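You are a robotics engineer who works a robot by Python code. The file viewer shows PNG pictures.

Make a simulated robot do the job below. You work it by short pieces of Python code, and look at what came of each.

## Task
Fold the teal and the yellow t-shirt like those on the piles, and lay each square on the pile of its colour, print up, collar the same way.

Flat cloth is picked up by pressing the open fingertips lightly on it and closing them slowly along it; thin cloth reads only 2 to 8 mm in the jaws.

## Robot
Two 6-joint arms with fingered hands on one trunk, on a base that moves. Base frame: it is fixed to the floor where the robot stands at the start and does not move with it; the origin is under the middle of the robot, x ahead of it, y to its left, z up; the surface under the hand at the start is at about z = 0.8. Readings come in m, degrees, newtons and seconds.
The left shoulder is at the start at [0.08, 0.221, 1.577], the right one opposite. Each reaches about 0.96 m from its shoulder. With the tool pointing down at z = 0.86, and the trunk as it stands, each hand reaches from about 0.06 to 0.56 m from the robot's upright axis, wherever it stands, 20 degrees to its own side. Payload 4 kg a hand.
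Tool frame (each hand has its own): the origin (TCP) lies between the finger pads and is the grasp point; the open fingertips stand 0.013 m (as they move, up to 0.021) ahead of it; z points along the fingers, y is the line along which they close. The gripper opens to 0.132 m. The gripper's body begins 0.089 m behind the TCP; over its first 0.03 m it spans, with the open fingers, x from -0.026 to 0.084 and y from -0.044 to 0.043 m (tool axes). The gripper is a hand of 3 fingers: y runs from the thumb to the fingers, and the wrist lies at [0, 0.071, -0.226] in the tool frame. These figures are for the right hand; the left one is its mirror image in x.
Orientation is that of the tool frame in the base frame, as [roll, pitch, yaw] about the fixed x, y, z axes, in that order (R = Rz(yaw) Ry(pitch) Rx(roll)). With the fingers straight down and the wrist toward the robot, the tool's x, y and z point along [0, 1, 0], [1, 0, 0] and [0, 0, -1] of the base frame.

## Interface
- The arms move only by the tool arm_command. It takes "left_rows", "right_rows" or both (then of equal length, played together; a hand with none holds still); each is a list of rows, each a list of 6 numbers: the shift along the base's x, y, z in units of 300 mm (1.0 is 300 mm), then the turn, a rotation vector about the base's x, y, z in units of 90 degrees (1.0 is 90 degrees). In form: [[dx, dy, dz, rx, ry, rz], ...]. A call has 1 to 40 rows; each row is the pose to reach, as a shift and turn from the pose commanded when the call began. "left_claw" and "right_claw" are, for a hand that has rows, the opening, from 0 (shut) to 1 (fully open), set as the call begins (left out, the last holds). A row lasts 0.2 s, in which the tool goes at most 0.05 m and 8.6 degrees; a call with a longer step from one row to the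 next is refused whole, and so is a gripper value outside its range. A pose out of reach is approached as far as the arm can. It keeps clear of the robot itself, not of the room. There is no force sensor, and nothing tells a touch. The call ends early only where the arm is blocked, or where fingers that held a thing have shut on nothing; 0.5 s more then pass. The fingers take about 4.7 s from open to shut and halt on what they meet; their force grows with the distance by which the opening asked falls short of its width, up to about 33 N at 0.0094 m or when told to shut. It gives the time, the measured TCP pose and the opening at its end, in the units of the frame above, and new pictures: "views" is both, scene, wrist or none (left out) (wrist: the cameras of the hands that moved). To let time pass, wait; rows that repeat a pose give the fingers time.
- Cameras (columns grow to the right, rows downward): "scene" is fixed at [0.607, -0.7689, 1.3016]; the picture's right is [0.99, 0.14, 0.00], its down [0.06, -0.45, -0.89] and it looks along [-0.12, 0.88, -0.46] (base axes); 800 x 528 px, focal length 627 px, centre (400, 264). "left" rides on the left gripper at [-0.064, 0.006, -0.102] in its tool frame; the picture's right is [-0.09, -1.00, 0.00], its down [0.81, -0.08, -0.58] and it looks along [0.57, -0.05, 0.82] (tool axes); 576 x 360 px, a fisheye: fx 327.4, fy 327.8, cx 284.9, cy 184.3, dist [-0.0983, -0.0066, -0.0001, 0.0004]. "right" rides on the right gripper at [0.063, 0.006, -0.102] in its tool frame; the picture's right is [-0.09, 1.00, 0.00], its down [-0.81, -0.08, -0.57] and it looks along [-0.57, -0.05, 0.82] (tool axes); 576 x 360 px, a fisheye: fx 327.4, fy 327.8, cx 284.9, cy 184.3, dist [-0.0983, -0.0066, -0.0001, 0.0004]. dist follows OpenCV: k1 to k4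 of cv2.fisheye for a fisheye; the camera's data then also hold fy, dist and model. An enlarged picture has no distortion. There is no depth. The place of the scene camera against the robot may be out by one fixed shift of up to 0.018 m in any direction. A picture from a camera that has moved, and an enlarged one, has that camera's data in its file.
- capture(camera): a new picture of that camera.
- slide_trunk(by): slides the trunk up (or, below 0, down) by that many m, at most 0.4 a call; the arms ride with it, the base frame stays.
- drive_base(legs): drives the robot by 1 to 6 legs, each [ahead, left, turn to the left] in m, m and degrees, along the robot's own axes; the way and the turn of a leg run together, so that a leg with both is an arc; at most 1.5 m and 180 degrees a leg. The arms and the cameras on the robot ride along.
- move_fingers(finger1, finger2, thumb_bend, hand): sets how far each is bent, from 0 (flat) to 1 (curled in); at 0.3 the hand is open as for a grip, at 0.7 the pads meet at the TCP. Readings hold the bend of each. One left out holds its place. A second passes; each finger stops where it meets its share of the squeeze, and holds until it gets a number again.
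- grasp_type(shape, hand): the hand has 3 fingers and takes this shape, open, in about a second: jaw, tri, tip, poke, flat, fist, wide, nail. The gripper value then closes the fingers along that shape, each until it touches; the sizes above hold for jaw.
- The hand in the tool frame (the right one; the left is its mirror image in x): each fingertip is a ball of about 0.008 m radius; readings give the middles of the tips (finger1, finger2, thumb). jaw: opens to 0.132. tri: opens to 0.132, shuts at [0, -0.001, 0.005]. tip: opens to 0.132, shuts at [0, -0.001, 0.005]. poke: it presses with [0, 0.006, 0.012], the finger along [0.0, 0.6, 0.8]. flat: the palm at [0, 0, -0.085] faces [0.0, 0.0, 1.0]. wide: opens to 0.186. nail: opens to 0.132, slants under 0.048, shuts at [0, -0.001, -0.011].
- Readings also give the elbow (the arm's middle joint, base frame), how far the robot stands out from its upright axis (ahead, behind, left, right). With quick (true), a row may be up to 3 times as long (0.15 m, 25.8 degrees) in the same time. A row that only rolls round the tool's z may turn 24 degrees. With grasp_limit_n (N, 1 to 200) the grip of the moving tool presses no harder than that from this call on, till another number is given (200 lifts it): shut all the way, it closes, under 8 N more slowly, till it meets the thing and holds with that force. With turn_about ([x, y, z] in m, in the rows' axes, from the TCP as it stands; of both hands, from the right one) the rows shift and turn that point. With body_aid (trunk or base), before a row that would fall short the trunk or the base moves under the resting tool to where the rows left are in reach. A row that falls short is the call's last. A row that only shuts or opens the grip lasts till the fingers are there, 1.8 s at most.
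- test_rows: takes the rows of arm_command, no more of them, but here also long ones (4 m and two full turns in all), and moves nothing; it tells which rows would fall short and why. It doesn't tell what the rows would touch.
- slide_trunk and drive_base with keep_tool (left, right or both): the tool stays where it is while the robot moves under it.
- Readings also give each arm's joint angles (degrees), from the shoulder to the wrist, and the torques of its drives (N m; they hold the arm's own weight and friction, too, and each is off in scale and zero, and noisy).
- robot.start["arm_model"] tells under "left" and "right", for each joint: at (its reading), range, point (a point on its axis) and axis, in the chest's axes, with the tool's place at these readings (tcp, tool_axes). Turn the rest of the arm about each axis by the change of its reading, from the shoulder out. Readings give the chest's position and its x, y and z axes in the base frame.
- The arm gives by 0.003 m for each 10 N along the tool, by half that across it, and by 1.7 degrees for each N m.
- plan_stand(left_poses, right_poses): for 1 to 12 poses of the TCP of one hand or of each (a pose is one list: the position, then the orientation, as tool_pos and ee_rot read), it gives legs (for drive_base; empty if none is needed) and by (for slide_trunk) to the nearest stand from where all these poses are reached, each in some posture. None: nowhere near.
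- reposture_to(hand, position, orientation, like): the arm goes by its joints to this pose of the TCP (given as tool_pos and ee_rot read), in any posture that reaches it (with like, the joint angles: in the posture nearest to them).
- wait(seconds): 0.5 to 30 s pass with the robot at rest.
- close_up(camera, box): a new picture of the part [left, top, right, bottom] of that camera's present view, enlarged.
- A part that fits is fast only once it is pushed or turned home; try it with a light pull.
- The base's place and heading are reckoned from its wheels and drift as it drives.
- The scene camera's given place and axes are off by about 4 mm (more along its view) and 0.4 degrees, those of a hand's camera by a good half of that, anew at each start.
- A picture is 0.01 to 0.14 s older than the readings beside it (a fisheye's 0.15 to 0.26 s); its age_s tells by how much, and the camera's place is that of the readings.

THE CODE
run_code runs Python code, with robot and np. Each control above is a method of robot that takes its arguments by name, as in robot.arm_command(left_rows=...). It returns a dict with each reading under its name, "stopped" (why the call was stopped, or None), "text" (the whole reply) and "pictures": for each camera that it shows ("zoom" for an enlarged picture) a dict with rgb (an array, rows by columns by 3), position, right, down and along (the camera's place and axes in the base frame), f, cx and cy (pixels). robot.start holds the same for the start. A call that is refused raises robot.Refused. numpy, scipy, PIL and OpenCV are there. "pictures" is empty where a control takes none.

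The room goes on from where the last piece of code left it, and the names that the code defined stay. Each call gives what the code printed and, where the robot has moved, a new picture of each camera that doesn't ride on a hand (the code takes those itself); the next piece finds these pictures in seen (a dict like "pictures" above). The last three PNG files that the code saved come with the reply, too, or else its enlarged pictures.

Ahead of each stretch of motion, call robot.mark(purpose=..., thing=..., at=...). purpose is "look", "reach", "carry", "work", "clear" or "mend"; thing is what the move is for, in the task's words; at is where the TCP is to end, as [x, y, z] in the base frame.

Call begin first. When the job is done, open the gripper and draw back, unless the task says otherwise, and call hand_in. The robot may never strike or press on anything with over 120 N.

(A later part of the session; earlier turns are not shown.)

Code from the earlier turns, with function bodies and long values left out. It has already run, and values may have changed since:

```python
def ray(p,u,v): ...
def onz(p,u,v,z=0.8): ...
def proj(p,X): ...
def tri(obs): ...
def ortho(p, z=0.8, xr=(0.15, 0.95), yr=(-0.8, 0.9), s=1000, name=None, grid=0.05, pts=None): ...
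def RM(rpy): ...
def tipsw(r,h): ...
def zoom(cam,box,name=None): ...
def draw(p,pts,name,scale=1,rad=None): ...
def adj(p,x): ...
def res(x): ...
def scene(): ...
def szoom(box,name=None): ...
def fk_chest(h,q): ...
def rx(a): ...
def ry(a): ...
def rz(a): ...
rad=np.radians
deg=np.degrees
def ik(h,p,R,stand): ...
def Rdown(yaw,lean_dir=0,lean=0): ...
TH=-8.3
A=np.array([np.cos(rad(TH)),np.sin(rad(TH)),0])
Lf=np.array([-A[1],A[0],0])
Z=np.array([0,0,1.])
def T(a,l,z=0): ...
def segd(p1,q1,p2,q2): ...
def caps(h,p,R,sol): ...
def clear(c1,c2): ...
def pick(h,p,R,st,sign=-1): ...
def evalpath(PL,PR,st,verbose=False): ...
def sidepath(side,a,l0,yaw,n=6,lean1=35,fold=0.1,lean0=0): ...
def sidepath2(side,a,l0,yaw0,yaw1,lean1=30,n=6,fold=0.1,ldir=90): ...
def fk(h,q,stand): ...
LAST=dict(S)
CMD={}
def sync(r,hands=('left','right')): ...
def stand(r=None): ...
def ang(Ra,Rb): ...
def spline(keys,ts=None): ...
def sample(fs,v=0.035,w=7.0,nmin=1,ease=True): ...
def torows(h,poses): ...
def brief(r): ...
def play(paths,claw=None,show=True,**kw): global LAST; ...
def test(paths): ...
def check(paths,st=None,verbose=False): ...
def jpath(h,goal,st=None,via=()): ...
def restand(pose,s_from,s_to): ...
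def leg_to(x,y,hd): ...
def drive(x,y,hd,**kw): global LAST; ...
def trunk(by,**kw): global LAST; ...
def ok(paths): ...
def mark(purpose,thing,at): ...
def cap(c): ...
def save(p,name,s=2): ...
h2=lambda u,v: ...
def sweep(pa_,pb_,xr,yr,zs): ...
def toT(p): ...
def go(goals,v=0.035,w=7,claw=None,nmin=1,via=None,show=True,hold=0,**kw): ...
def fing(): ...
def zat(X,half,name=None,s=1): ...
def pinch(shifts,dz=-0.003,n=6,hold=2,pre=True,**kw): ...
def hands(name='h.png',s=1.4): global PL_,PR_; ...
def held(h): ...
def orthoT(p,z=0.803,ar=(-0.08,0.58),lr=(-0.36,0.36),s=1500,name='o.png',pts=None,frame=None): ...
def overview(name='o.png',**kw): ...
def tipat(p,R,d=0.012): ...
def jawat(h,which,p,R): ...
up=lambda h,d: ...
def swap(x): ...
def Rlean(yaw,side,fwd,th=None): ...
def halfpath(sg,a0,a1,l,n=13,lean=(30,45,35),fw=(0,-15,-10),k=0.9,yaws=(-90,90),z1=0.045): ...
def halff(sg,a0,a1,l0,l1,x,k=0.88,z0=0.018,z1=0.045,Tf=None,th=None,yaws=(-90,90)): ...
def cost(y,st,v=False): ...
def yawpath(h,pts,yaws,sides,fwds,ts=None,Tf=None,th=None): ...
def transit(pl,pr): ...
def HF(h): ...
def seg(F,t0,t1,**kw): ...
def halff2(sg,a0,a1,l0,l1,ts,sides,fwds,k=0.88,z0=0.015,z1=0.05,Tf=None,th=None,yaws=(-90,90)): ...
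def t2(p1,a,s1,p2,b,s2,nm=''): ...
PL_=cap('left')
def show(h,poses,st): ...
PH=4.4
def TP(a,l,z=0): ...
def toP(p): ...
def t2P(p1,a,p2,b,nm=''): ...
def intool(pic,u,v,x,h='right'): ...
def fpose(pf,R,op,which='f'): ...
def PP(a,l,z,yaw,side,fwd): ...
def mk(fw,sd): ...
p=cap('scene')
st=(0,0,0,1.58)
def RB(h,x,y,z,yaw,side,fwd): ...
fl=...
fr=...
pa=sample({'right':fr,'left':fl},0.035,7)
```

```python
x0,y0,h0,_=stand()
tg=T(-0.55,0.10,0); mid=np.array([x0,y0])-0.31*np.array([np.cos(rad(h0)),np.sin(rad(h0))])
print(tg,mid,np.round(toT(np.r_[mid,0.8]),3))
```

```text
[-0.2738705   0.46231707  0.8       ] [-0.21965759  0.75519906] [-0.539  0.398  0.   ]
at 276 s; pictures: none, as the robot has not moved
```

```python
def leg_from(s,x,y,hd):
    d=rz(-rad(s[2]))@np.array([x-s[0],y-s[1],0]); th=rad(hd-s[2])
    if abs(th)>1e-4:
        V=np.array([[np.sin(th)/th,-(1-np.cos(th))/th],[(1-np.cos(th))/th,np.sin(th)/th]]); d=np.linalg.solve(V,d[:2])
    return [float(d[0]),float(d[1]),float(deg(th))]
def drive2(pts,**kw):
    global LAST
    s=stand()[:3]; legs=[]
    for q in pts: legs.append(leg_from(s,*q)); s=q
    r=robot.drive_base(legs=legs,**kw); LAST=r; sync(r); print('legs',np.round(legs,3).tolist()); brief(r); return r
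m=T(-0.55,0.42,0)
mark('mend','teal t-shirt: to the free part of the table',T(-0.10,0.10,0.305))
drive2([(m[0],m[1],0.0),(tg[0],tg[1],TH)])
print(held('left'),held('right'),[np.round(toT(CMD[h][0]),3) for h in CMD])
hands(); ps4=zat(T(-0.1,0.1,0.05),160,'z1.png',1)
```

```text
legs [[-0.317, 0.011, -4.7], [-0.023, -0.319, -8.3]]
t 280.1 stopped None base [-0.2822, 0.462, -7.6] chest z 1.5194
  left [0.1845, 0.5388, 1.105] [-152.6, 48.6, -175.5] w 0.0 err mm [0.0, 0.0, 0.0] 0.0 q [13.9, -24.1, 0.0, 129.7, 71.2, -79.5, 58.5]
  right [0.1468, 0.2672, 1.1058] [-153.0, -48.8, -20.5] w 0.0 err mm [0.0, 0.0, 0.0] 0.0 q [12.9, -24.8, 0.0, 130.1, 70.6, -77.6, 58.7]
0.0129 0.0096 [array([-0.108,  0.242,  0.305]), array([-0.106, -0.032,  0.306])]
at 281 s; pictures: scene, h.png, z1.png
```

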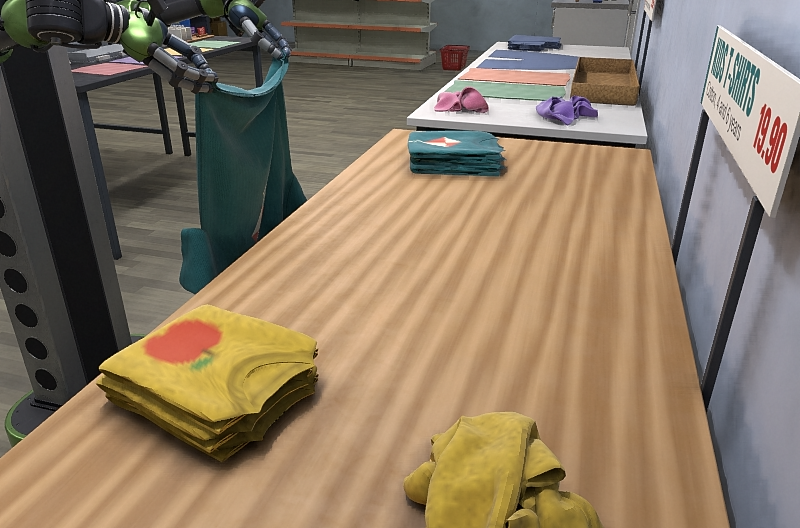

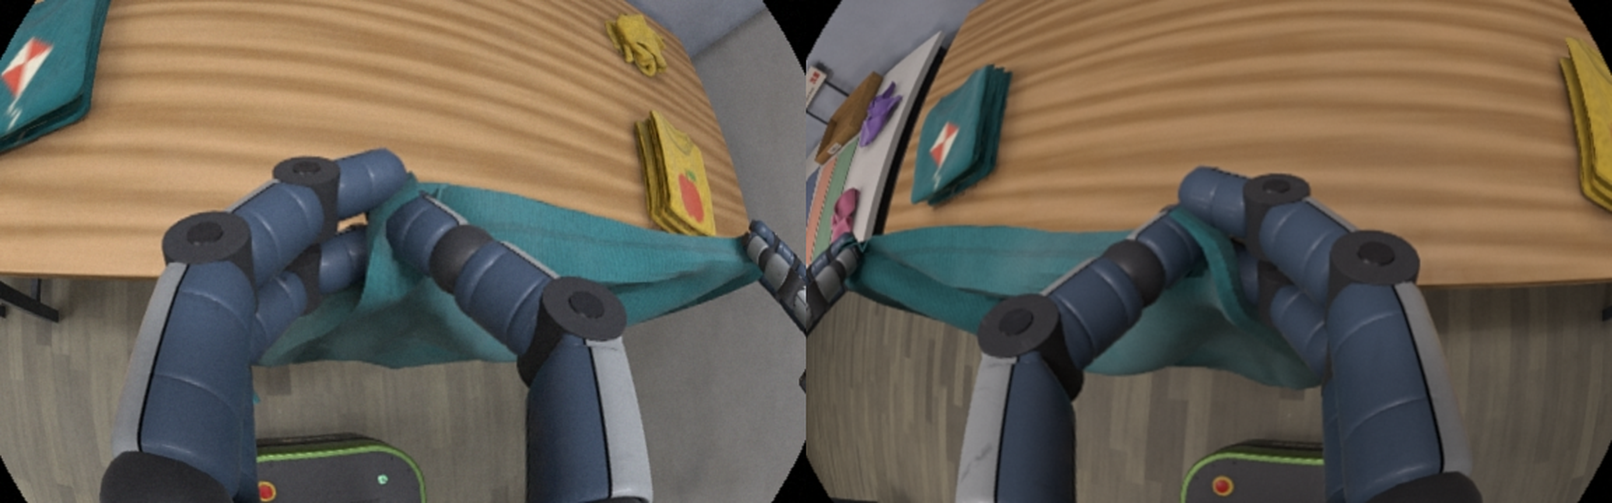

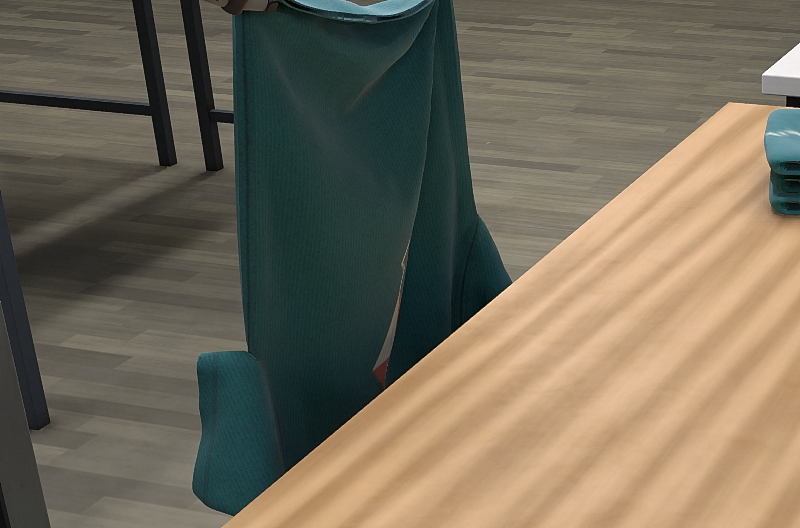

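```python
def TT(a,l,z,yaw,side,fwd): return (T(a,l,z),Rlean(yaw,side,fwd))
LC=0.105
mark('mend','teal t-shirt: lay it out flat',T(0.24,LC,0.10))
trunk(-0.16)
go({'left':TT(-0.095,LC+0.149,0.10,90,26,-35),'right':TT(-0.095,LC-0.149,0.10,-90,-26,-35)},v=0.02)
print(held('left'),held('right'))
hands(); ps4=zat(T(-0.1,0.1,0.05),120,'z1.png',1)
```

```text
t 283.4 stopped None base [-0.2837, 0.4613, -7.6] chest z 1.3593
  left [0.184, 0.5353, 0.9462] [-152.8, 48.6, -175.6] w 0.0 err mm [0.0, 0.0, 0.0] 0.0 q [13.8, -24.1, 0.0, 129.9, 71.1, -79.4, 58.7]
  right [0.1469, 0.264, 0.9465] [-152.9, -48.7, -20.6] w 0.0 err mm [0.0, 0.0, 0.0] 0.0 q [12.9, -24.7, 0.0, 130.3, 70.5, -77.6, 58.9]
t 285.8 stopped None base [-0.2837, 0.4613, -7.6] chest z 1.3596
  left [0.1989, 0.5502, 0.8982] [-150.6, 33.7, -179.3] w 0.0 err mm [0.3, 1.2, -1.8] 0.2 q [18.5, -14.2, 0.0, 118.3, 73.1, -92.5, 68.5]
  right [0.1566, 0.2558, 0.8984] [-150.3, -33.4, -17.5] w 0.0 err mm [1.0, 1.7, -1.6] 0.2 q [16.2, -15.6, 0.0, 119.4, 72.4, -89.2, 69.5]
0.0129 0.0096
at 287 s; pictures: scene, h.png, z1.png
```

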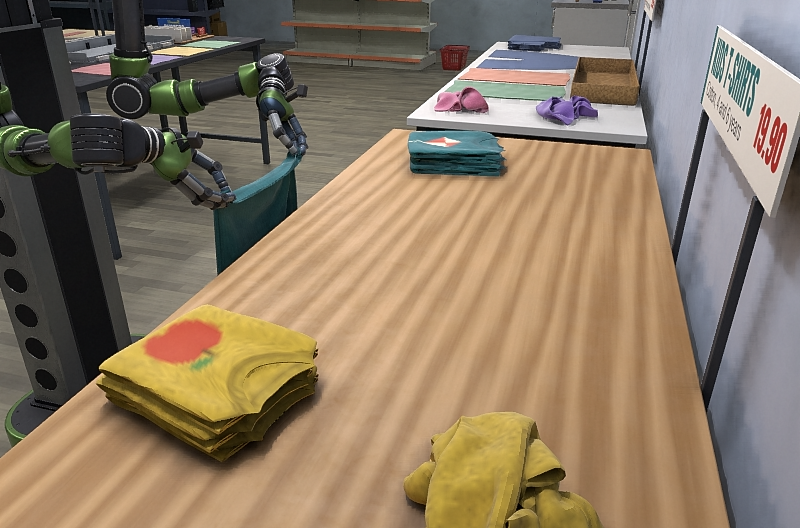

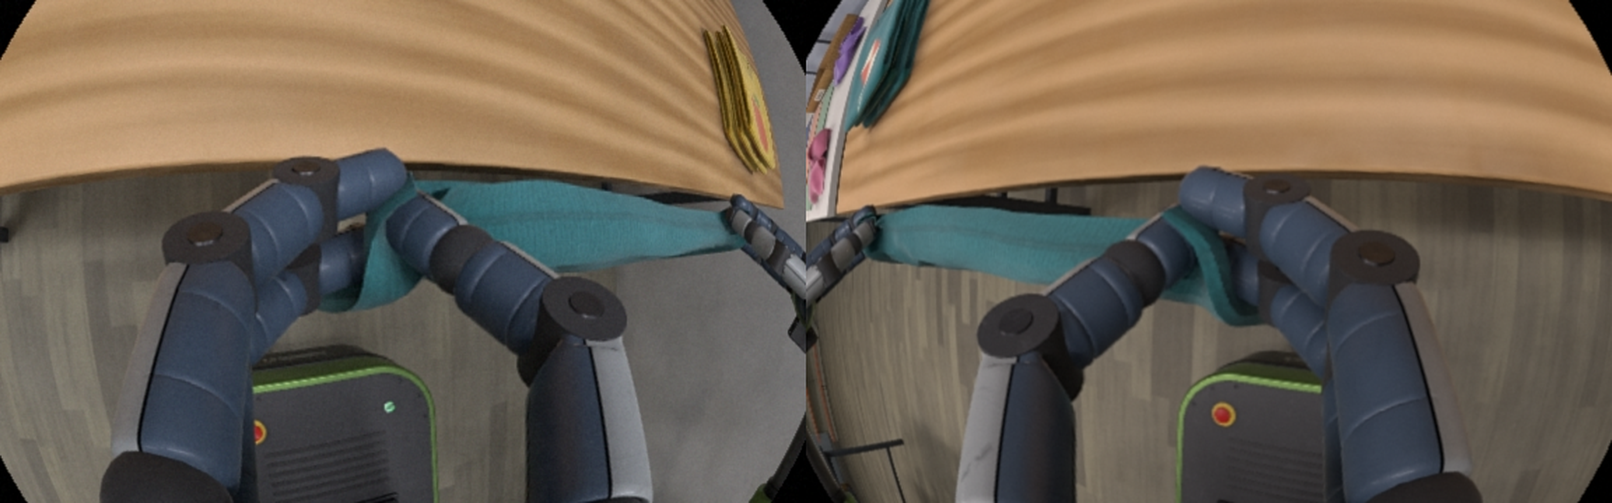

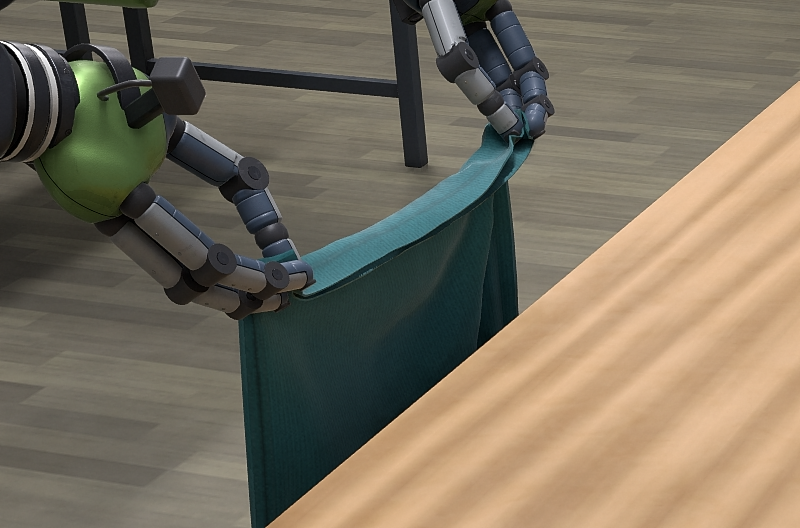

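```python
tg=T(-0.21,LC-0.005,0)
drive2([(tg[0],tg[1],TH)])
print([np.round(toT(CMD[h][0]),3) for h in CMD],np.round(toT(np.r_[stand()[:2],0.8]),3))
gl=TT(0.40,LC+0.152,0.045,90,24,-28); gr=TT(0.40,LC-0.152,0.045,-90,-24,-28)
print(evalpath([gl],[gr],stand()))
mark('mend','teal t-shirt: lay it out flat',gr[0])
go({'left':gl,'right':gr},v=0.025)
print(held('left'),held('right'))
hands(); ps4=zat(T(0.15,0.1,0.0),190,'z1.png',1)
```

```text
legs [[0.35, 0.0, -0.7]]
t 289.7 stopped None base [0.0565, 0.4145, -7.9] chest z 1.3595
  left [0.541, 0.502, 0.8979] [-150.6, 33.6, -179.4] w 0.0 err mm [0.0, 0.0, 0.0] 0.0 q [18.6, -14.0, 0.0, 118.2, 73.1, -92.6, 68.5]
  right [0.4972, 0.2072, 0.8982] [-150.3, -33.4, -17.7] w 0.0 err mm [0.0, 0.0, 0.0] 0.0 q [16.3, -15.6, 0.0, 119.5, 72.4, -89.3, 69.6]
[array([0.251, 0.257, 0.098]), array([ 0.25 , -0.041,  0.098])] [-0.216  0.1    0.   ]
(np.float64(28.8), np.float64(0.234), 0)
t 292.8 stopped None base [0.0565, 0.4145, -7.9] chest z 1.3596
  left [0.6877, 0.48, 0.8458] [-154.1, 27.2, 178.2] w 0.0 err mm [-1.1, -0.5, 0.8] 0.2 q [11.0, 10.0, 0.0, 86.8, 68.1, -86.4, 69.3]
  right [0.644, 0.1789, 0.8458] [-153.9, -27.0, -14.6] w 0.0 err mm [-1.0, -0.8, 0.8] 0.2 q [10.8, 9.4, 0.0, 87.5, 68.1, -85.7, 69.9]
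0.0117 0.0096
at 293 s; pictures: scene, h.png, z1.png
```

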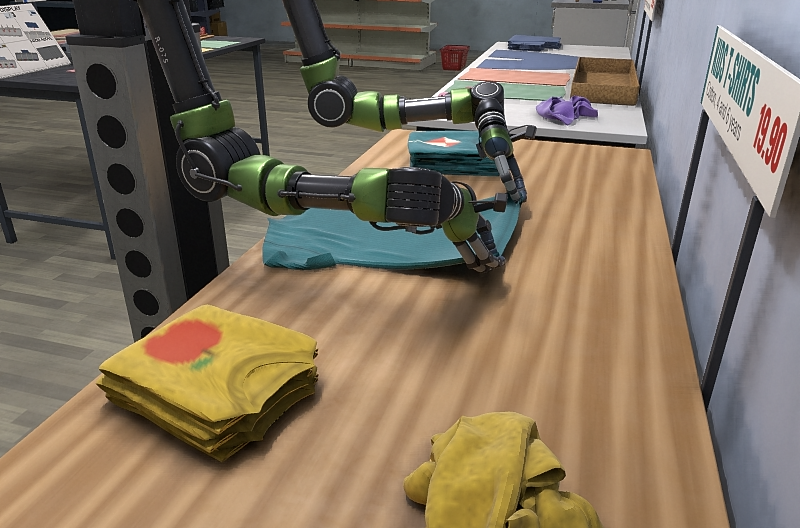

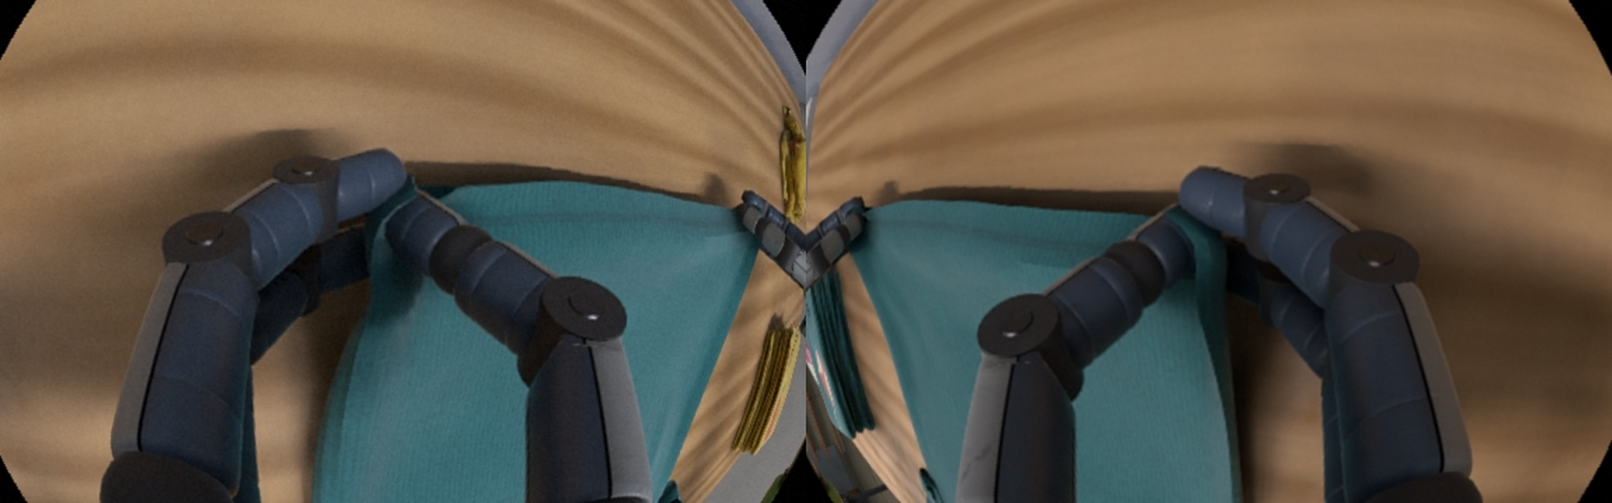

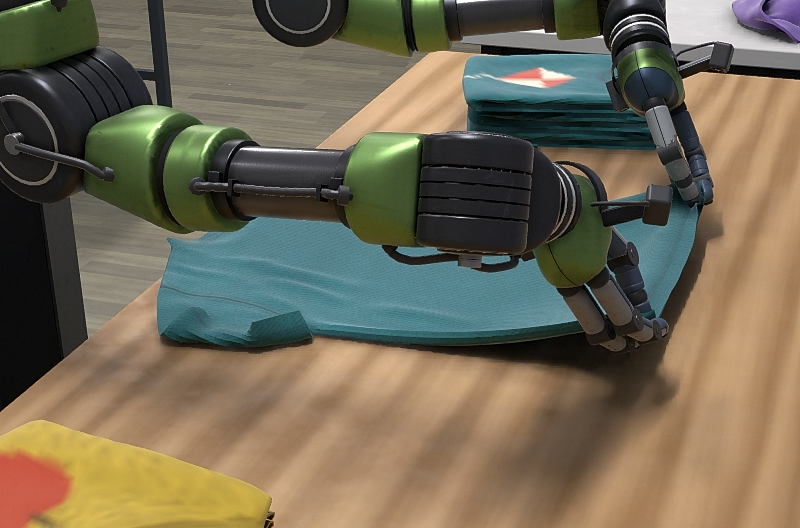

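```python
ps5=zat(T(0.05,0.05,0.0),100,'z1.png',1)
o=orthoT(ps4,z=0.805,ar=(-0.1,0.5),lr=(-0.25,0.45),s=1400,name='o1.png')
o=orthoT(PR_,z=0.805,ar=(-0.1,0.5),lr=(-0.25,0.45),s=1400,name='o2.png')
```

```text
at 293 s; pictures: z1.png, o1.png, o2.png
```

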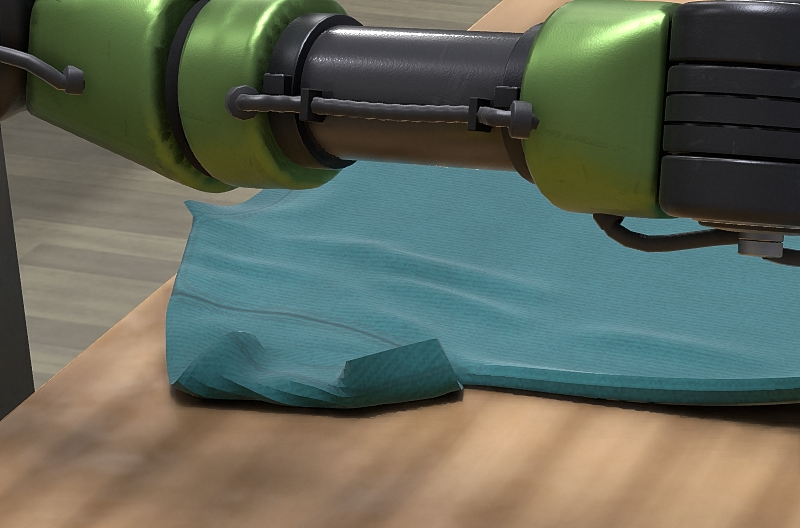

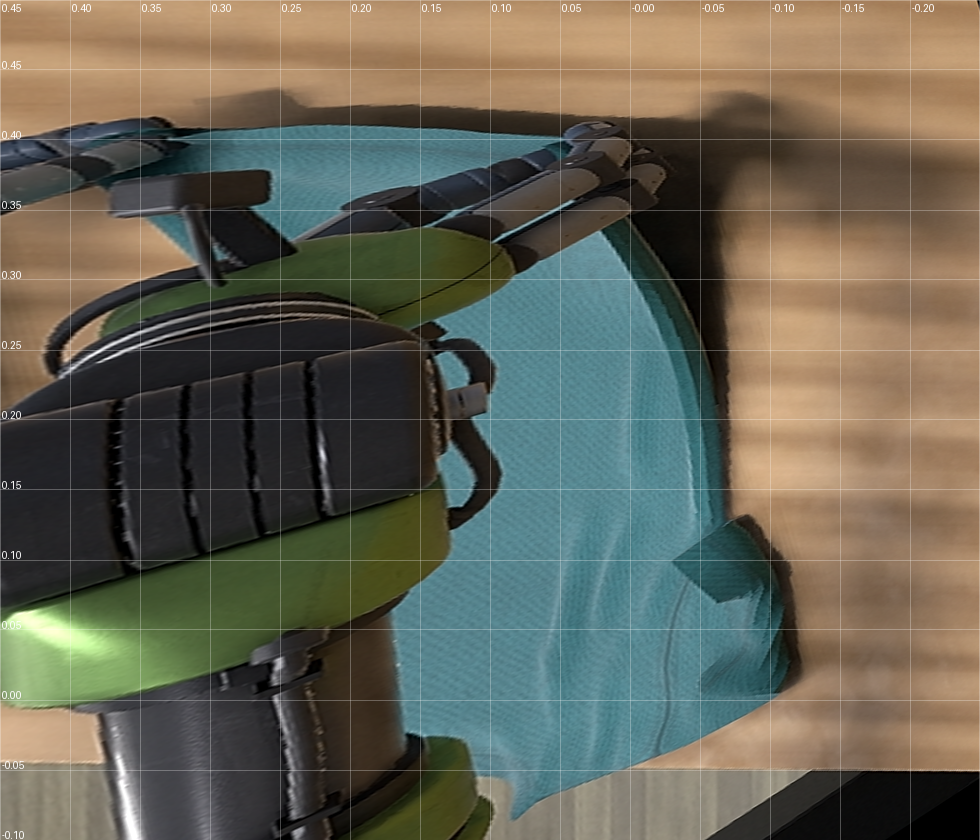

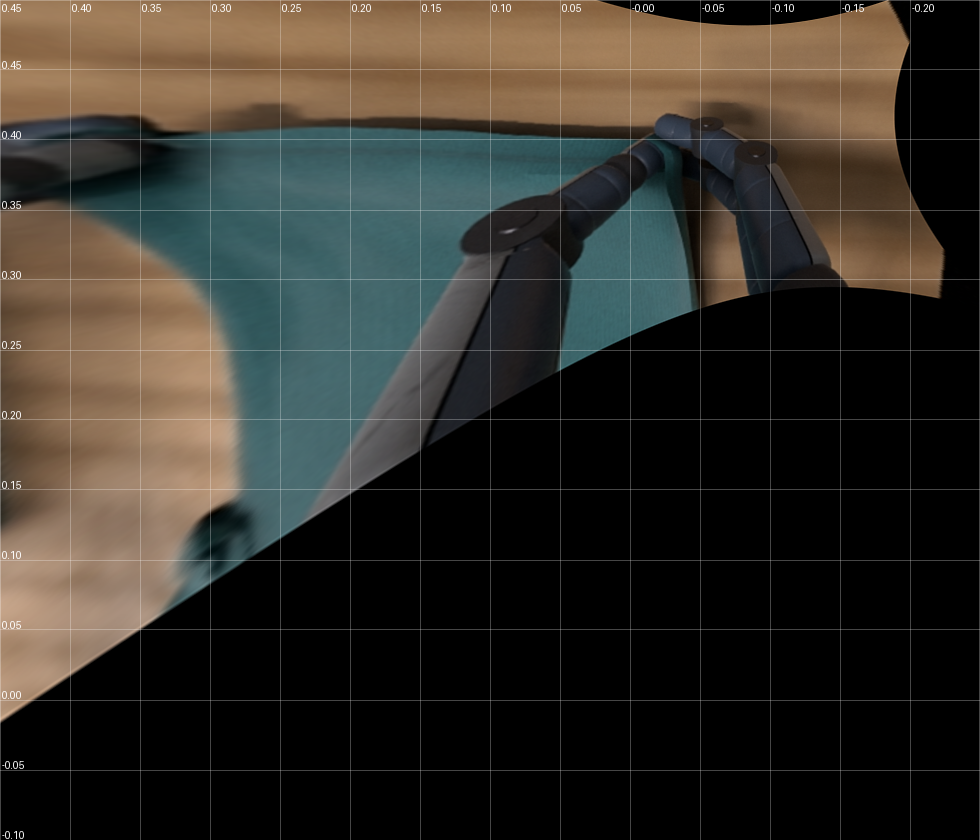

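```python
st0=stand()
def sidefold(h_far,h_near,far0,near0,lf,sgn,yaws,leans_far,leans_near,fw_far,fw_near,n=9,zend=0.024,eat=0.009):
    """sgn=+1: right flap goes left. arcs about the fold line l=lf"""
    out={h_far:[],h_near:[]}
    for h,p0,yaw,ln,fw in ((h_far,far0,yaws[0],leans_far,fw_far),(h_near,near0,yaws[1],leans_near,fw_near)):
        r=abs(p0[1]-lf)
        for i in range(n):
            s=i/(n-1); th=np.pi*s
            l=lf-sgn*(r-eat*s)*np.cos(th); z=p0[2]+(zend-p0[2])*s+0.8*r*np.sin(th)
            out[h].append(TT(p0[0],l,z,np.interp(s,[0,1],yaw),np.interp(s,[0,1],ln),np.interp(s,[0,1],fw)))
    return out
for cz in (1.36,1.42,1.48,1.53):
    st=(*st0[:3],cz); row=[]
    for lnear in ((0,30),(10,35),(-10,30)):
        for yn in (90,60):
            P=sidefold('right','left',(0.40,-0.047,0.03),(0.035,-0.095,0.014),0.012,1,((-90,-90),(yn,yn)),(-20,20),lnear,(-25,-25),(0,-10))
            row.append((lnear,yn,*[float(x) for x in evalpath(P['left'],P['right'],st)[:2]]))
    print(cz,row)
for cz in (1.36,1.42,1.48):
    st=(*st0[:3],cz)
    P=sidefold('left','right',(0.39,-0.05,0.014),(0.035,-0.095,0.014),0.012,1,((90,90),(-90,-90)),(0,40),(-10,35),(-5,-15),(0,-10))
    print('other way',cz,evalpath(P['left'],P['right'],st))
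```

```text
1.36 [((0, 30), 90, 10.2, -0.044), ((0, 30), 60, 12.9, -0.044), ((10, 35), 90, 11.6, -0.024), ((10, 35), 60, 13.9, -0.024), ((-10, 30), 90, 9.9, -0.06), ((-10, 30), 60, 12.8, -0.06)]
1.42 [((0, 30), 90, 19.4, -0.014), ((0, 30), 60, 21.7, -0.016), ((10, 35), 90, 21.2, 0.004), ((10, 35), 60, 23.1, 0.004), ((-10, 30), 90, 17.8, -0.036), ((-10, 30), 60, 21.4, -0.04)]
1.48 [((0, 30), 90, 27.3, 0.019), ((0, 30), 60, 31.6, 0.013), ((10, 35), 90, 31.8, 0.036), ((10, 35), 60, 28.7, 0.036), ((-10, 30), 90, 20.5, -0.008), ((-10, 30), 60, 31.1, -0.018)]
1.53 [((0, 30), 90, 29.7, 0.05), ((0, 30), 60, 29.7, 0.04), ((10, 35), 90, 26.6, 0.07), ((10, 35), 60, 29.7, 0.065), ((-10, 30), 90, 23.4, 0.021), ((-10, 30), 60, 29.7, 0.006)]
other way 1.36 (np.float64(0.1), np.float64(0.003), np.float64(20.6))
other way 1.42 (np.float64(6.7), np.float64(0.011), np.float64(20.6))
other way 1.48 (-99, -1, 999)
at 293 s; pictures: none, as the robot has not moved
```

```python
mark('mend','teal t-shirt: lay it out flat',T(0.405,LC+0.155,0.022))
go({'left':TT(0.405,LC+0.155,0.022,90,14,-22),'right':TT(0.404,LC-0.153,0.028,-90,-20,-25)},v=0.015)
pl,Rl=CMD['left']
pa={'left':[(pl+Z*0.001,Rl),(pl+Z*0.003,Rl),(pl+Z*0.008,Rl),(pl+Z*0.02,Rl),(pl+Z*0.04-A*0.005,Rl),(pl+Z*0.06-A*0.02,Rl)]}
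mark('mend','teal t-shirt: right sleeve',T(0.10,0.12,0.24))
play(pa,claw={'left':0.04})
trunk(0.14,keep_tool='right')
f=yawpath('left',[CMD['left'][0],T(0.25,0.21,0.245),T(0.12,0.13,0.23)],[90,88,85],[14,12,10],[-22,-16,-10])
pa=sample({'left':f},0.04,7); pb=dict(pa); pb['right']=[CMD['right']]*len(pa['left']); print(check(pb)); assert ok(pa)
play(pa); print(held('right'))
hands()
o=orthoT(PL_,z=0.807,ar=(-0.12,0.3),lr=(-0.22,0.42),s=1600,name='o1.png')
```

```text
t 294.0 stopped None base [0.0564, 0.4145, -7.9] chest z 1.3596
  left [0.6929, 0.4828, 0.8225] [-165.3, 22.0, 174.3] w 0.0 err mm [-1.3, 0.0, 0.5] 0.3 q [7.3, 12.5, 0.0, 85.1, 56.5, -85.8, 75.2]
  right [0.648, 0.1775, 0.8285] [-158.7, -24.6, -12.9] w 0.0 err mm [-0.8, -0.7, 0.5] 0.2 q [9.1, 10.9, 0.0, 85.3, 63.3, -84.8, 71.7]
t 295.8 stopped None base [0.0564, 0.4145, -7.9] chest z 1.3595
  left [0.6734, 0.4858, 0.8819] [-165.4, 22.0, 174.3] w 0.041 err mm [-1.0, 0.1, -0.1] 0.3 q [7.6, 10.5, 0.0, 97.7, 56.4, -92.0, 83.9]
  right [0.648, 0.1772, 0.8285] [-158.7, -24.5, -12.9] w 0.0 err mm [-0.8, -1.0, 0.5] 0.1 q [9.2, 10.9, 0.0, 85.3, 63.3, -84.8, 71.7]
t 298.5 stopped None base [0.0564, 0.4145, -7.9] chest z 1.4994
  left [0.6736, 0.4856, 1.0216] [-165.3, 22.0, 174.3] w 0.041 err mm [0.0, 0.0, 0.0] 0.0 q [7.6, 10.5, 0.0, 97.8, 56.4, -92.0, 83.9]
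  right [0.648, 0.1773, 0.8275] [-158.6, -24.5, -12.9] w 0.0 err mm [0.0, 0.0, 0.0] 0.0 q [9.1, 16.8, 0.0, 52.8, 68.0, -73.7, 47.2]
(np.float64(13.7), np.float64(0.187), np.float64(7.0))
t 300.8 stopped None base [0.0565, 0.4145, -7.9] chest z 1.4993
  left [0.3938, 0.3954, 1.031] [-171.0, 10.5, 167.7] w 0.041 err mm [0.4, 0.1, 1.0] 0.4 q [-20.5, -19.3, 0.0, 133.8, 43.7, -88.3, 110.6]
  right [0.6483, 0.1771, 0.8281] [-158.7, -24.5, -12.9] w 0.0 err mm [0.3, -0.2, 0.6] 0.1 q [9.1, 17.0, 0.0, 52.6, 68.0, -73.7, 47.2]
0.0097
at 301 s; pictures: scene, h.png, o1.png
```

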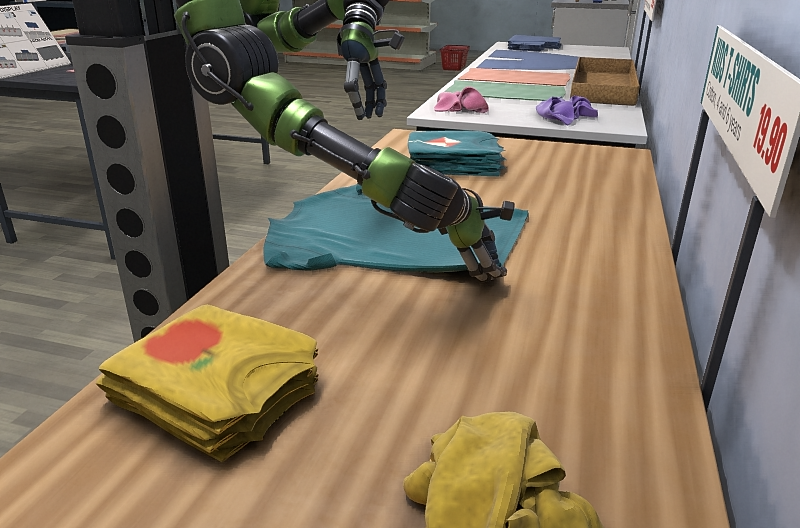

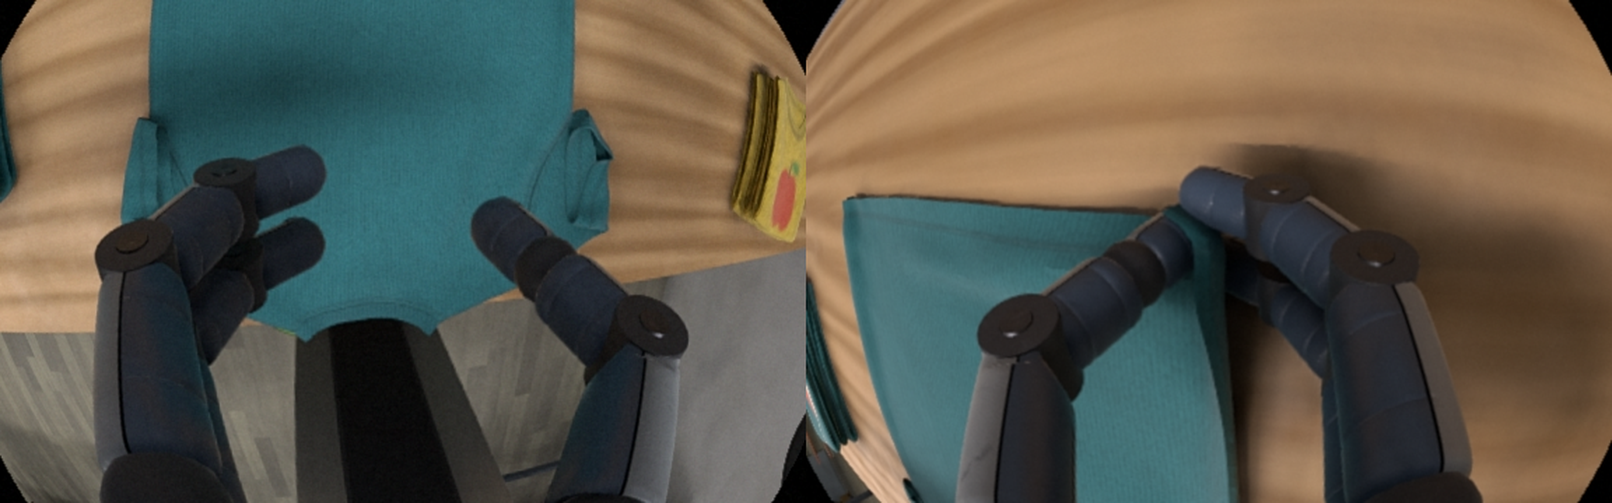

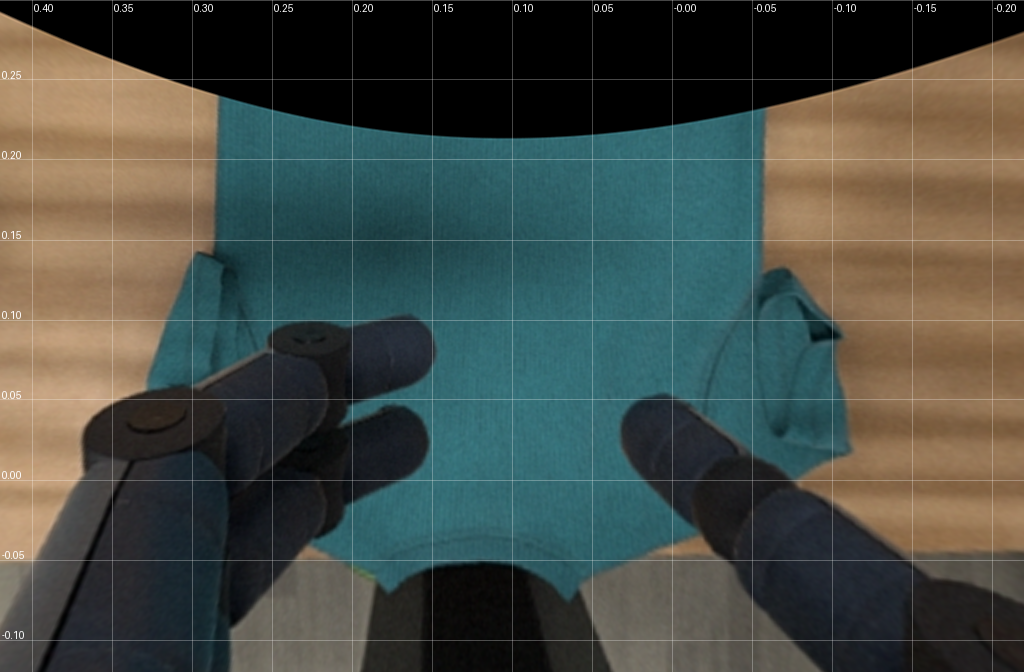

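```python
zs1=zoom('left',[360,60,470,190],'z2.png')
zs2=zoom('left',[60,60,170,190],'z3.png')
ps5=zat(T(0.06,-0.07,0.0),55,'z1.png',1)
PLv=PL_
```

```text
Traceback (most recent call last):
  File "code150", line 3, in <module>
    ps5=zat(T(0.06,-0.07,0.0),55,'z1.png',1)
  File "code17", line 16, in zat
    u,v=proj(adj(P['scene'],SC),X); hw=half; hh=half*0.66
                 ~^^^^^^^^^
KeyError: 'scene'
at 301 s; pictures: z2.png, z3.png
```

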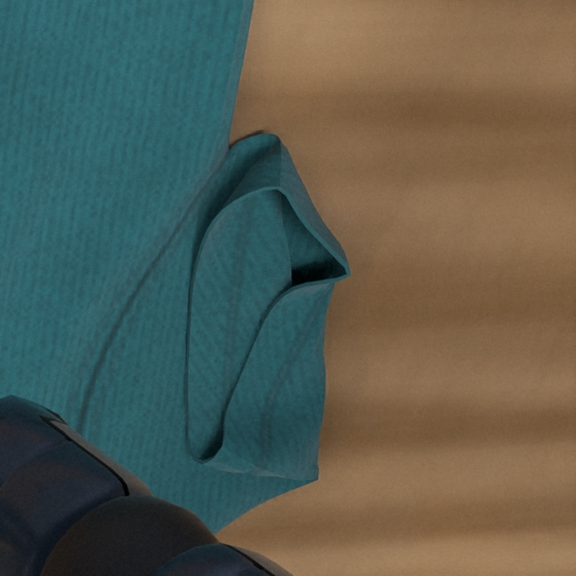

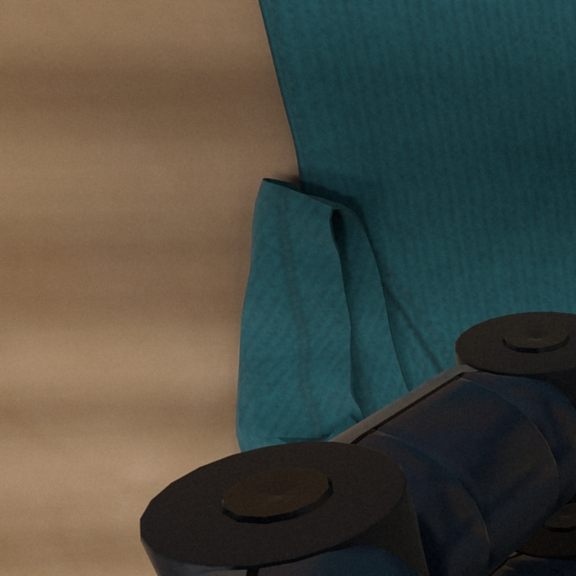

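```python
P=robot.start['pictures']
st0=stand()
for cz in (1.5,1.53):
  st=(*st0[:3],cz)
  for rs,rf,ry in ((-20,-25,-90),(-5,-20,-90),(-20,-12,-90),(-5,-12,-90),(10,-15,-90)):
    row=[]
    for yn,ln,fn in ((90,-12,0),(90,-12,-10),(110,-12,-5),(70,-12,0)):
        row.append([float(x) for x in evalpath([TT(0.05,-0.095,0.017,yn,ln,fn)],[TT(0.404,-0.048,0.028,ry,rs,rf)],st)[:2]])
    print(cz,(rs,rf),row)
ps5=zat(T(0.06,-0.07,0.0),55,'z1.png',1)
```

```text
Traceback (most recent call last):
  File "code151", line 8, in <module>
    row.append([float(x) for x in evalpath([TT(0.05,-0.095,0.017,yn,ln,fn)],[TT(0.404,-0.048,0.028,ry,rs,rf)],st)[:2]])
                                  ~~~~~~~~^^^^^^^^^^^^^^^^^^^^^^^^^^^^^^^^^^^^^^^^^^^^^^^^^^^^^^^^^^^^^^^^^^^^^^^
  File "code8", line 23, in evalpath
    s=pick(h,*PP[i],st)
  File "code8", line 15, in pick
    s=[x for x in ik(h,p,R,st)[:2] if x[0][4]*sign>0]
                  ~~^^^^^^^^^^
  File "code7", line 24, in ik
    Rf=rz(yaw)@ry(-(q2+q4)); M=Rf.T@Rt@R0.T   # = rz(a) ry(-q6) rz(b)
               ~~^^^^^^^^^^
TypeError: 'int' object is not callable
at 301 s; pictures: none, as the robot has not moved
```

```python
def ry(t): c,s=np.cos(t),np.sin(t); return np.array([[c,0,s],[0,1,0],[-s,0,c]])
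print(pick('left',*CMD['left'],stand())[0].round(1),LAST['left_joint angles'])
def _s():
  st0=stand()
  for cz in (1.5,1.53):
    st=(*st0[:3],cz)
    for rs_,rf_ in ((-20,-25),(-5,-20),(-20,-12),(-5,-12),(10,-15)):
        row=[]
        for yn,ln,fn in ((90,-12,0),(90,-12,-10),(110,-12,-5),(70,-12,0)):
            row.append([float(x) for x in evalpath([TT(0.05,-0.095,0.017,yn,ln,fn)],[TT(0.404,-0.048,0.028,-90,rs_,rf_)],st)[:2]])
        print(cz,(rs_,rf_),row)
_s()
ps5=zat(T(0.06,-0.07,0.0),55,'z1.png',1)
```

```text
[-20.8 -19.5 133.4  44.1 -87.6 110.1] [-20.5, -19.3, 0.0, 133.8, 43.7, -88.3, 110.6]
1.5 (-20, -25) [[22.4, -0.002], [16.8, 0.006], [-6.9, 0.004], [39.5, -0.009]]
1.5 (-5, -20) [[22.4, -0.016], [16.8, -0.006], [-6.9, -0.008], [44.5, -0.024]]
1.5 (-20, -12) [[22.4, 0.029], [16.8, 0.041], [-6.9, 0.041], [28.8, 0.023]]
1.5 (-5, -12) [[22.4, 0.003], [16.8, 0.009], [-6.9, 0.009], [42.2, -0.005]]
1.5 (10, -15) [[22.4, -0.018], [16.8, -0.009], [-6.9, -0.009], [44.5, -0.025]]
1.53 (-20, -25) [[24.2, 0.029], [17.1, 0.047], [-5.6, 0.047], [26.9, 0.017]]
1.53 (-5, -20) [[24.2, 0.01], [17.1, 0.027], [-5.6, 0.026], [39.8, -0.0]]
1.53 (-20, -12) [[6.3, 0.094], [6.3, 0.116], [-5.6, 0.116], [6.3, 0.079]]
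1.53 (-5, -12) [[24.2, 0.036], [17.1, 0.049], [-5.6, 0.05], [32.3, 0.025]]
1.53 (10, -15) [[24.2, 0.012], [17.1, 0.026], [-5.6, 0.026], [41.2, 0.002]]
at 301 s; pictures: z1.png
```

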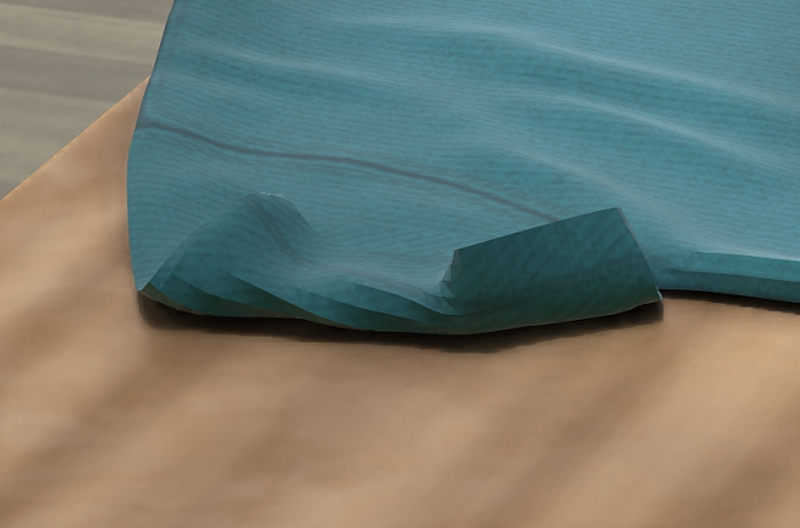

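```python
t2(ps5,(138,290),1,zs1,(319,480),1,'fold corner')
t2(ps5,(265,195),1,zs1,(200,462),1,'cuff corner')
t2(ps5,(455,250),1,zs1,(350,274),1,'peak')
t2(ps5,(618,208),1,zs1,(275,188),1,'underarm')
Rs=Rlean(88,-12,-3)
gl=fpose(T(0.045,-0.116,0.0085),Rs,0.034,'t'); gr=TT(0.404,-0.048,0.028,-90,-22,-12)
print(np.round(toT(gl[0]),3),[np.round(toT(gl[0]+gl[1]@[x,0.025,0.005]),3).tolist() for x in (-0.012,0.012)])
fl=spline([CMD['left'],TT(0.06,-0.02,0.12,87,0,-6),(gl[0]+Z*0.035,Rs),(gl[0]+Z*0.012,Rs)],[0,0.55,0.88,1])
fr=spline([CMD['right'],gr,gr],[0,0.5,1])
pa=sample({'left':fl,'right':fr},0.035,6); print(len(pa['left']),check(pa)); assert ok(pa)
mark('mend','teal t-shirt: right sleeve',gl[0])
play(pa,claw={'left':0.034}); hands()
```

```text
fold corner [ 0.0142 -0.1149  0.0081] [0.0022 0.0022]
cuff corner [ 0.025  -0.0655  0.0117] [0.0029 0.0029]
peak [ 0.0902 -0.0979  0.0221] [0.0019 0.0019]
underarm [ 0.1179 -0.0657  0.0226] [0.0008 0.0008]
[ 0.046 -0.091  0.018] [[0.058, -0.066, 0.019], [0.035, -0.066, 0.018]]
11 (np.float64(14.8), np.float64(0.015), np.float64(9.4))
t 304.1 stopped None base [0.0564, 0.4145, -7.9] chest z 1.4993
  left [0.2873, 0.1865, 0.8306] [167.8, 2.3, 169.8] w 0.0334 err mm [-0.5, -0.4, 0.7] 0.5 q [-66.6, 7.6, 0.0, 77.6, 11.3, -59.3, 150.2]
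  right [0.6483, 0.1782, 0.829] [-157.6, -11.4, -10.4] w 0.0 err mm [-0.5, 0.0, 1.0] 0.4 q [9.1, 26.6, 0.0, 39.6, 64.8, -79.8, 55.4]
at 304 s; pictures: scene, h.png
```

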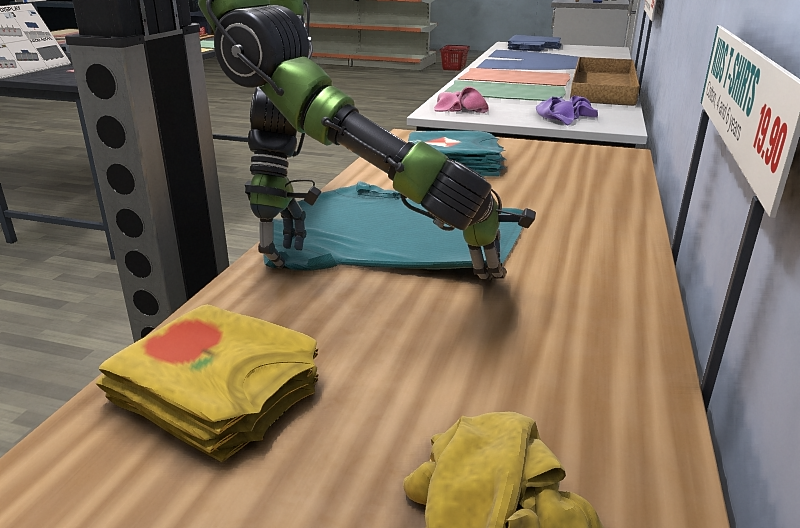

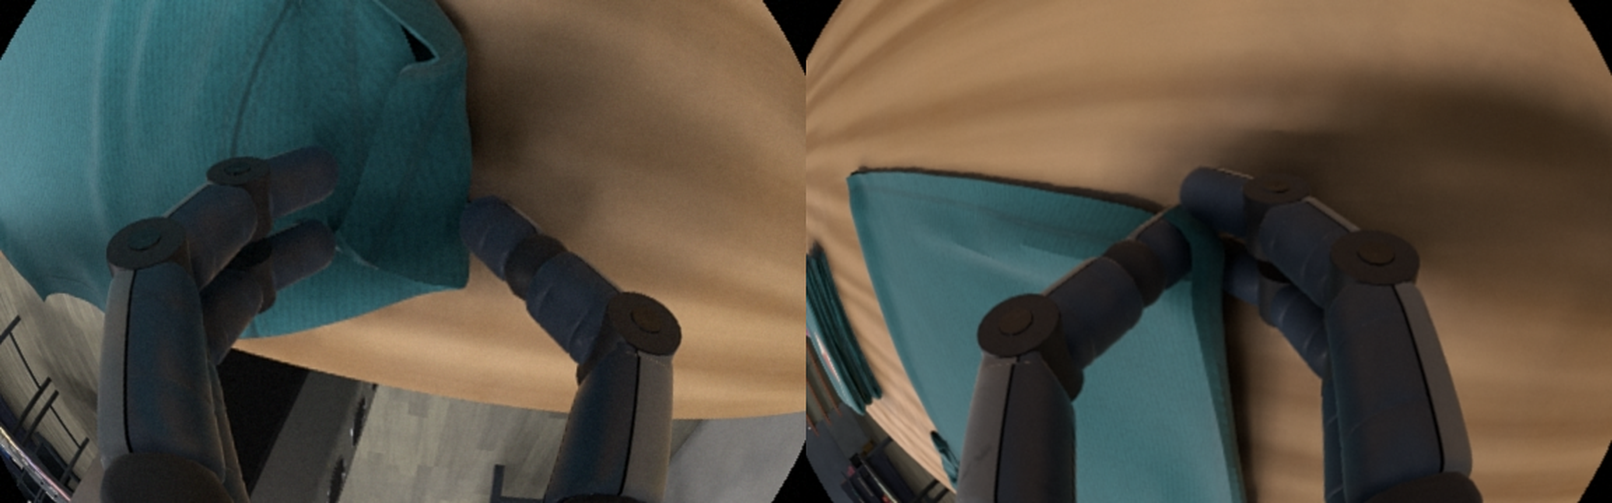

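```python
p,R=CMD['left']
q=p-Lf*0.006-Z*0.014
rows=[(p-Lf*0.005-Z*0.006,R),(q,R)]
play({'left':rows},show=False)
print([np.round(toT(x),4) for x in tipsw(LAST,'left')])
pinch({'left':Lf*0.017},dz=-0.0015,n=6,hold=2)
print(held('left'),LAST['left_bend']); hands()
```

```text
[array([ 0.0581, -0.0739,  0.0186]), array([ 0.0346, -0.0742,  0.0191]), array([ 0.0444, -0.1222,  0.0105])]
t 307.2 stopped None base [0.0565, 0.4145, -7.9] chest z 1.4994
  left [0.2893, 0.1964, 0.8175] [167.9, 2.3, 169.8] w 0.0 err mm [-0.1, -1.4, 3.1] 0.5 q [-65.9, 6.7, 0.0, 76.5, 12.0, -57.5, 148.8]
  right [0.6483, 0.1788, 0.8292] [-157.6, -11.4, -10.4] w 0.0 err mm [-0.5, 0.6, 1.2] 0.4 q [9.1, 26.7, 0.0, 39.5, 64.8, -79.8, 55.4]
0.0158 [0.71, 0.7, 0.7]
at 307 s; pictures: scene, h.png
```

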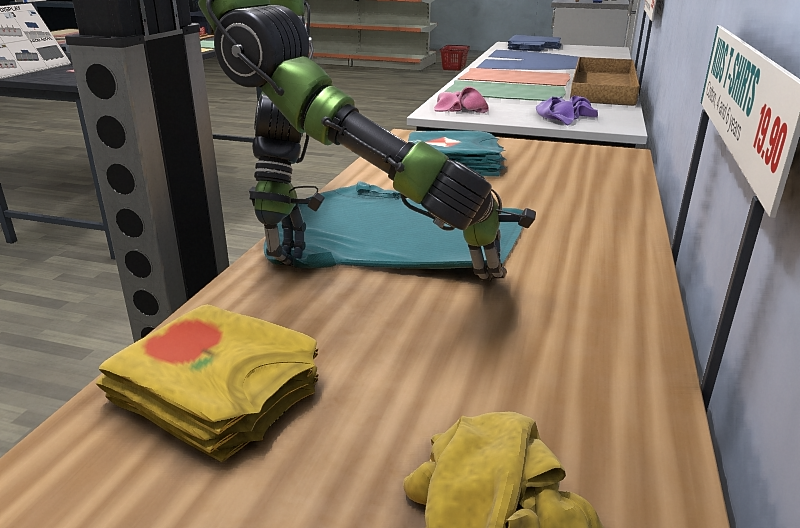

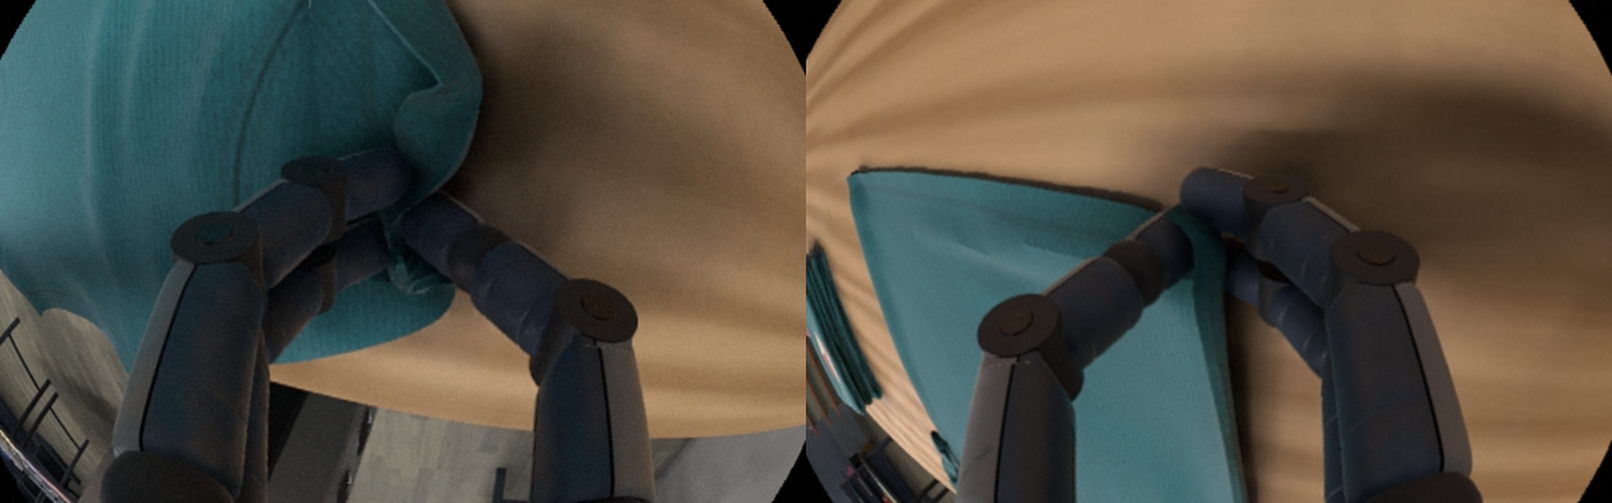

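```python
def arcf(h,lf,lend,zend,yaw,side,fwd,k=0.75,da=0.0):
    p0=toT(CMD[h][0]); p0=np.array(p0,float); r0=lf-p0[1]; r1=lend-lf
    def f(s):
        th=np.pi*s; r=r0+(r1-r0)*s
        return TT(p0[0]+da*s,lf-r*np.cos(th),p0[2]+(zend-p0[2])*s+k*abs(r)*np.sin(th),np.interp(s,[0,1],yaw),np.interp(s,[0,1],side),np.interp(s,[0,1],fwd))
    return f
print(toT(CMD['left'][0]),toT(CMD['right'][0]))
def _t():
    for re_,rf_ in ((20,-15),(30,-20),(38,-22)):
        fs={'left':arcf('left',0.024,0.120,0.027,(88,88),(-12,40),(-3,-8),da=0.002),'right':arcf('right',0.022,0.084,0.022,(-90,-90),(-22,re_),(-12,rf_),k=0.7)}
        pa=sample(fs,0.025,6); print(re_,len(pa['left']),check(pa),ok(pa))
_t()
```

```text
[ 0.0456 -0.0804  0.0144] [ 0.404 -0.048  0.028]
20 13 (np.float64(24.6), np.float64(0.027), np.float64(12.4)) True
30 13 (np.float64(24.6), np.float64(0.024), np.float64(12.4)) True
38 13 (np.float64(18.5), np.float64(0.022), np.float64(12.7)) True
at 308 s; pictures: scene
```

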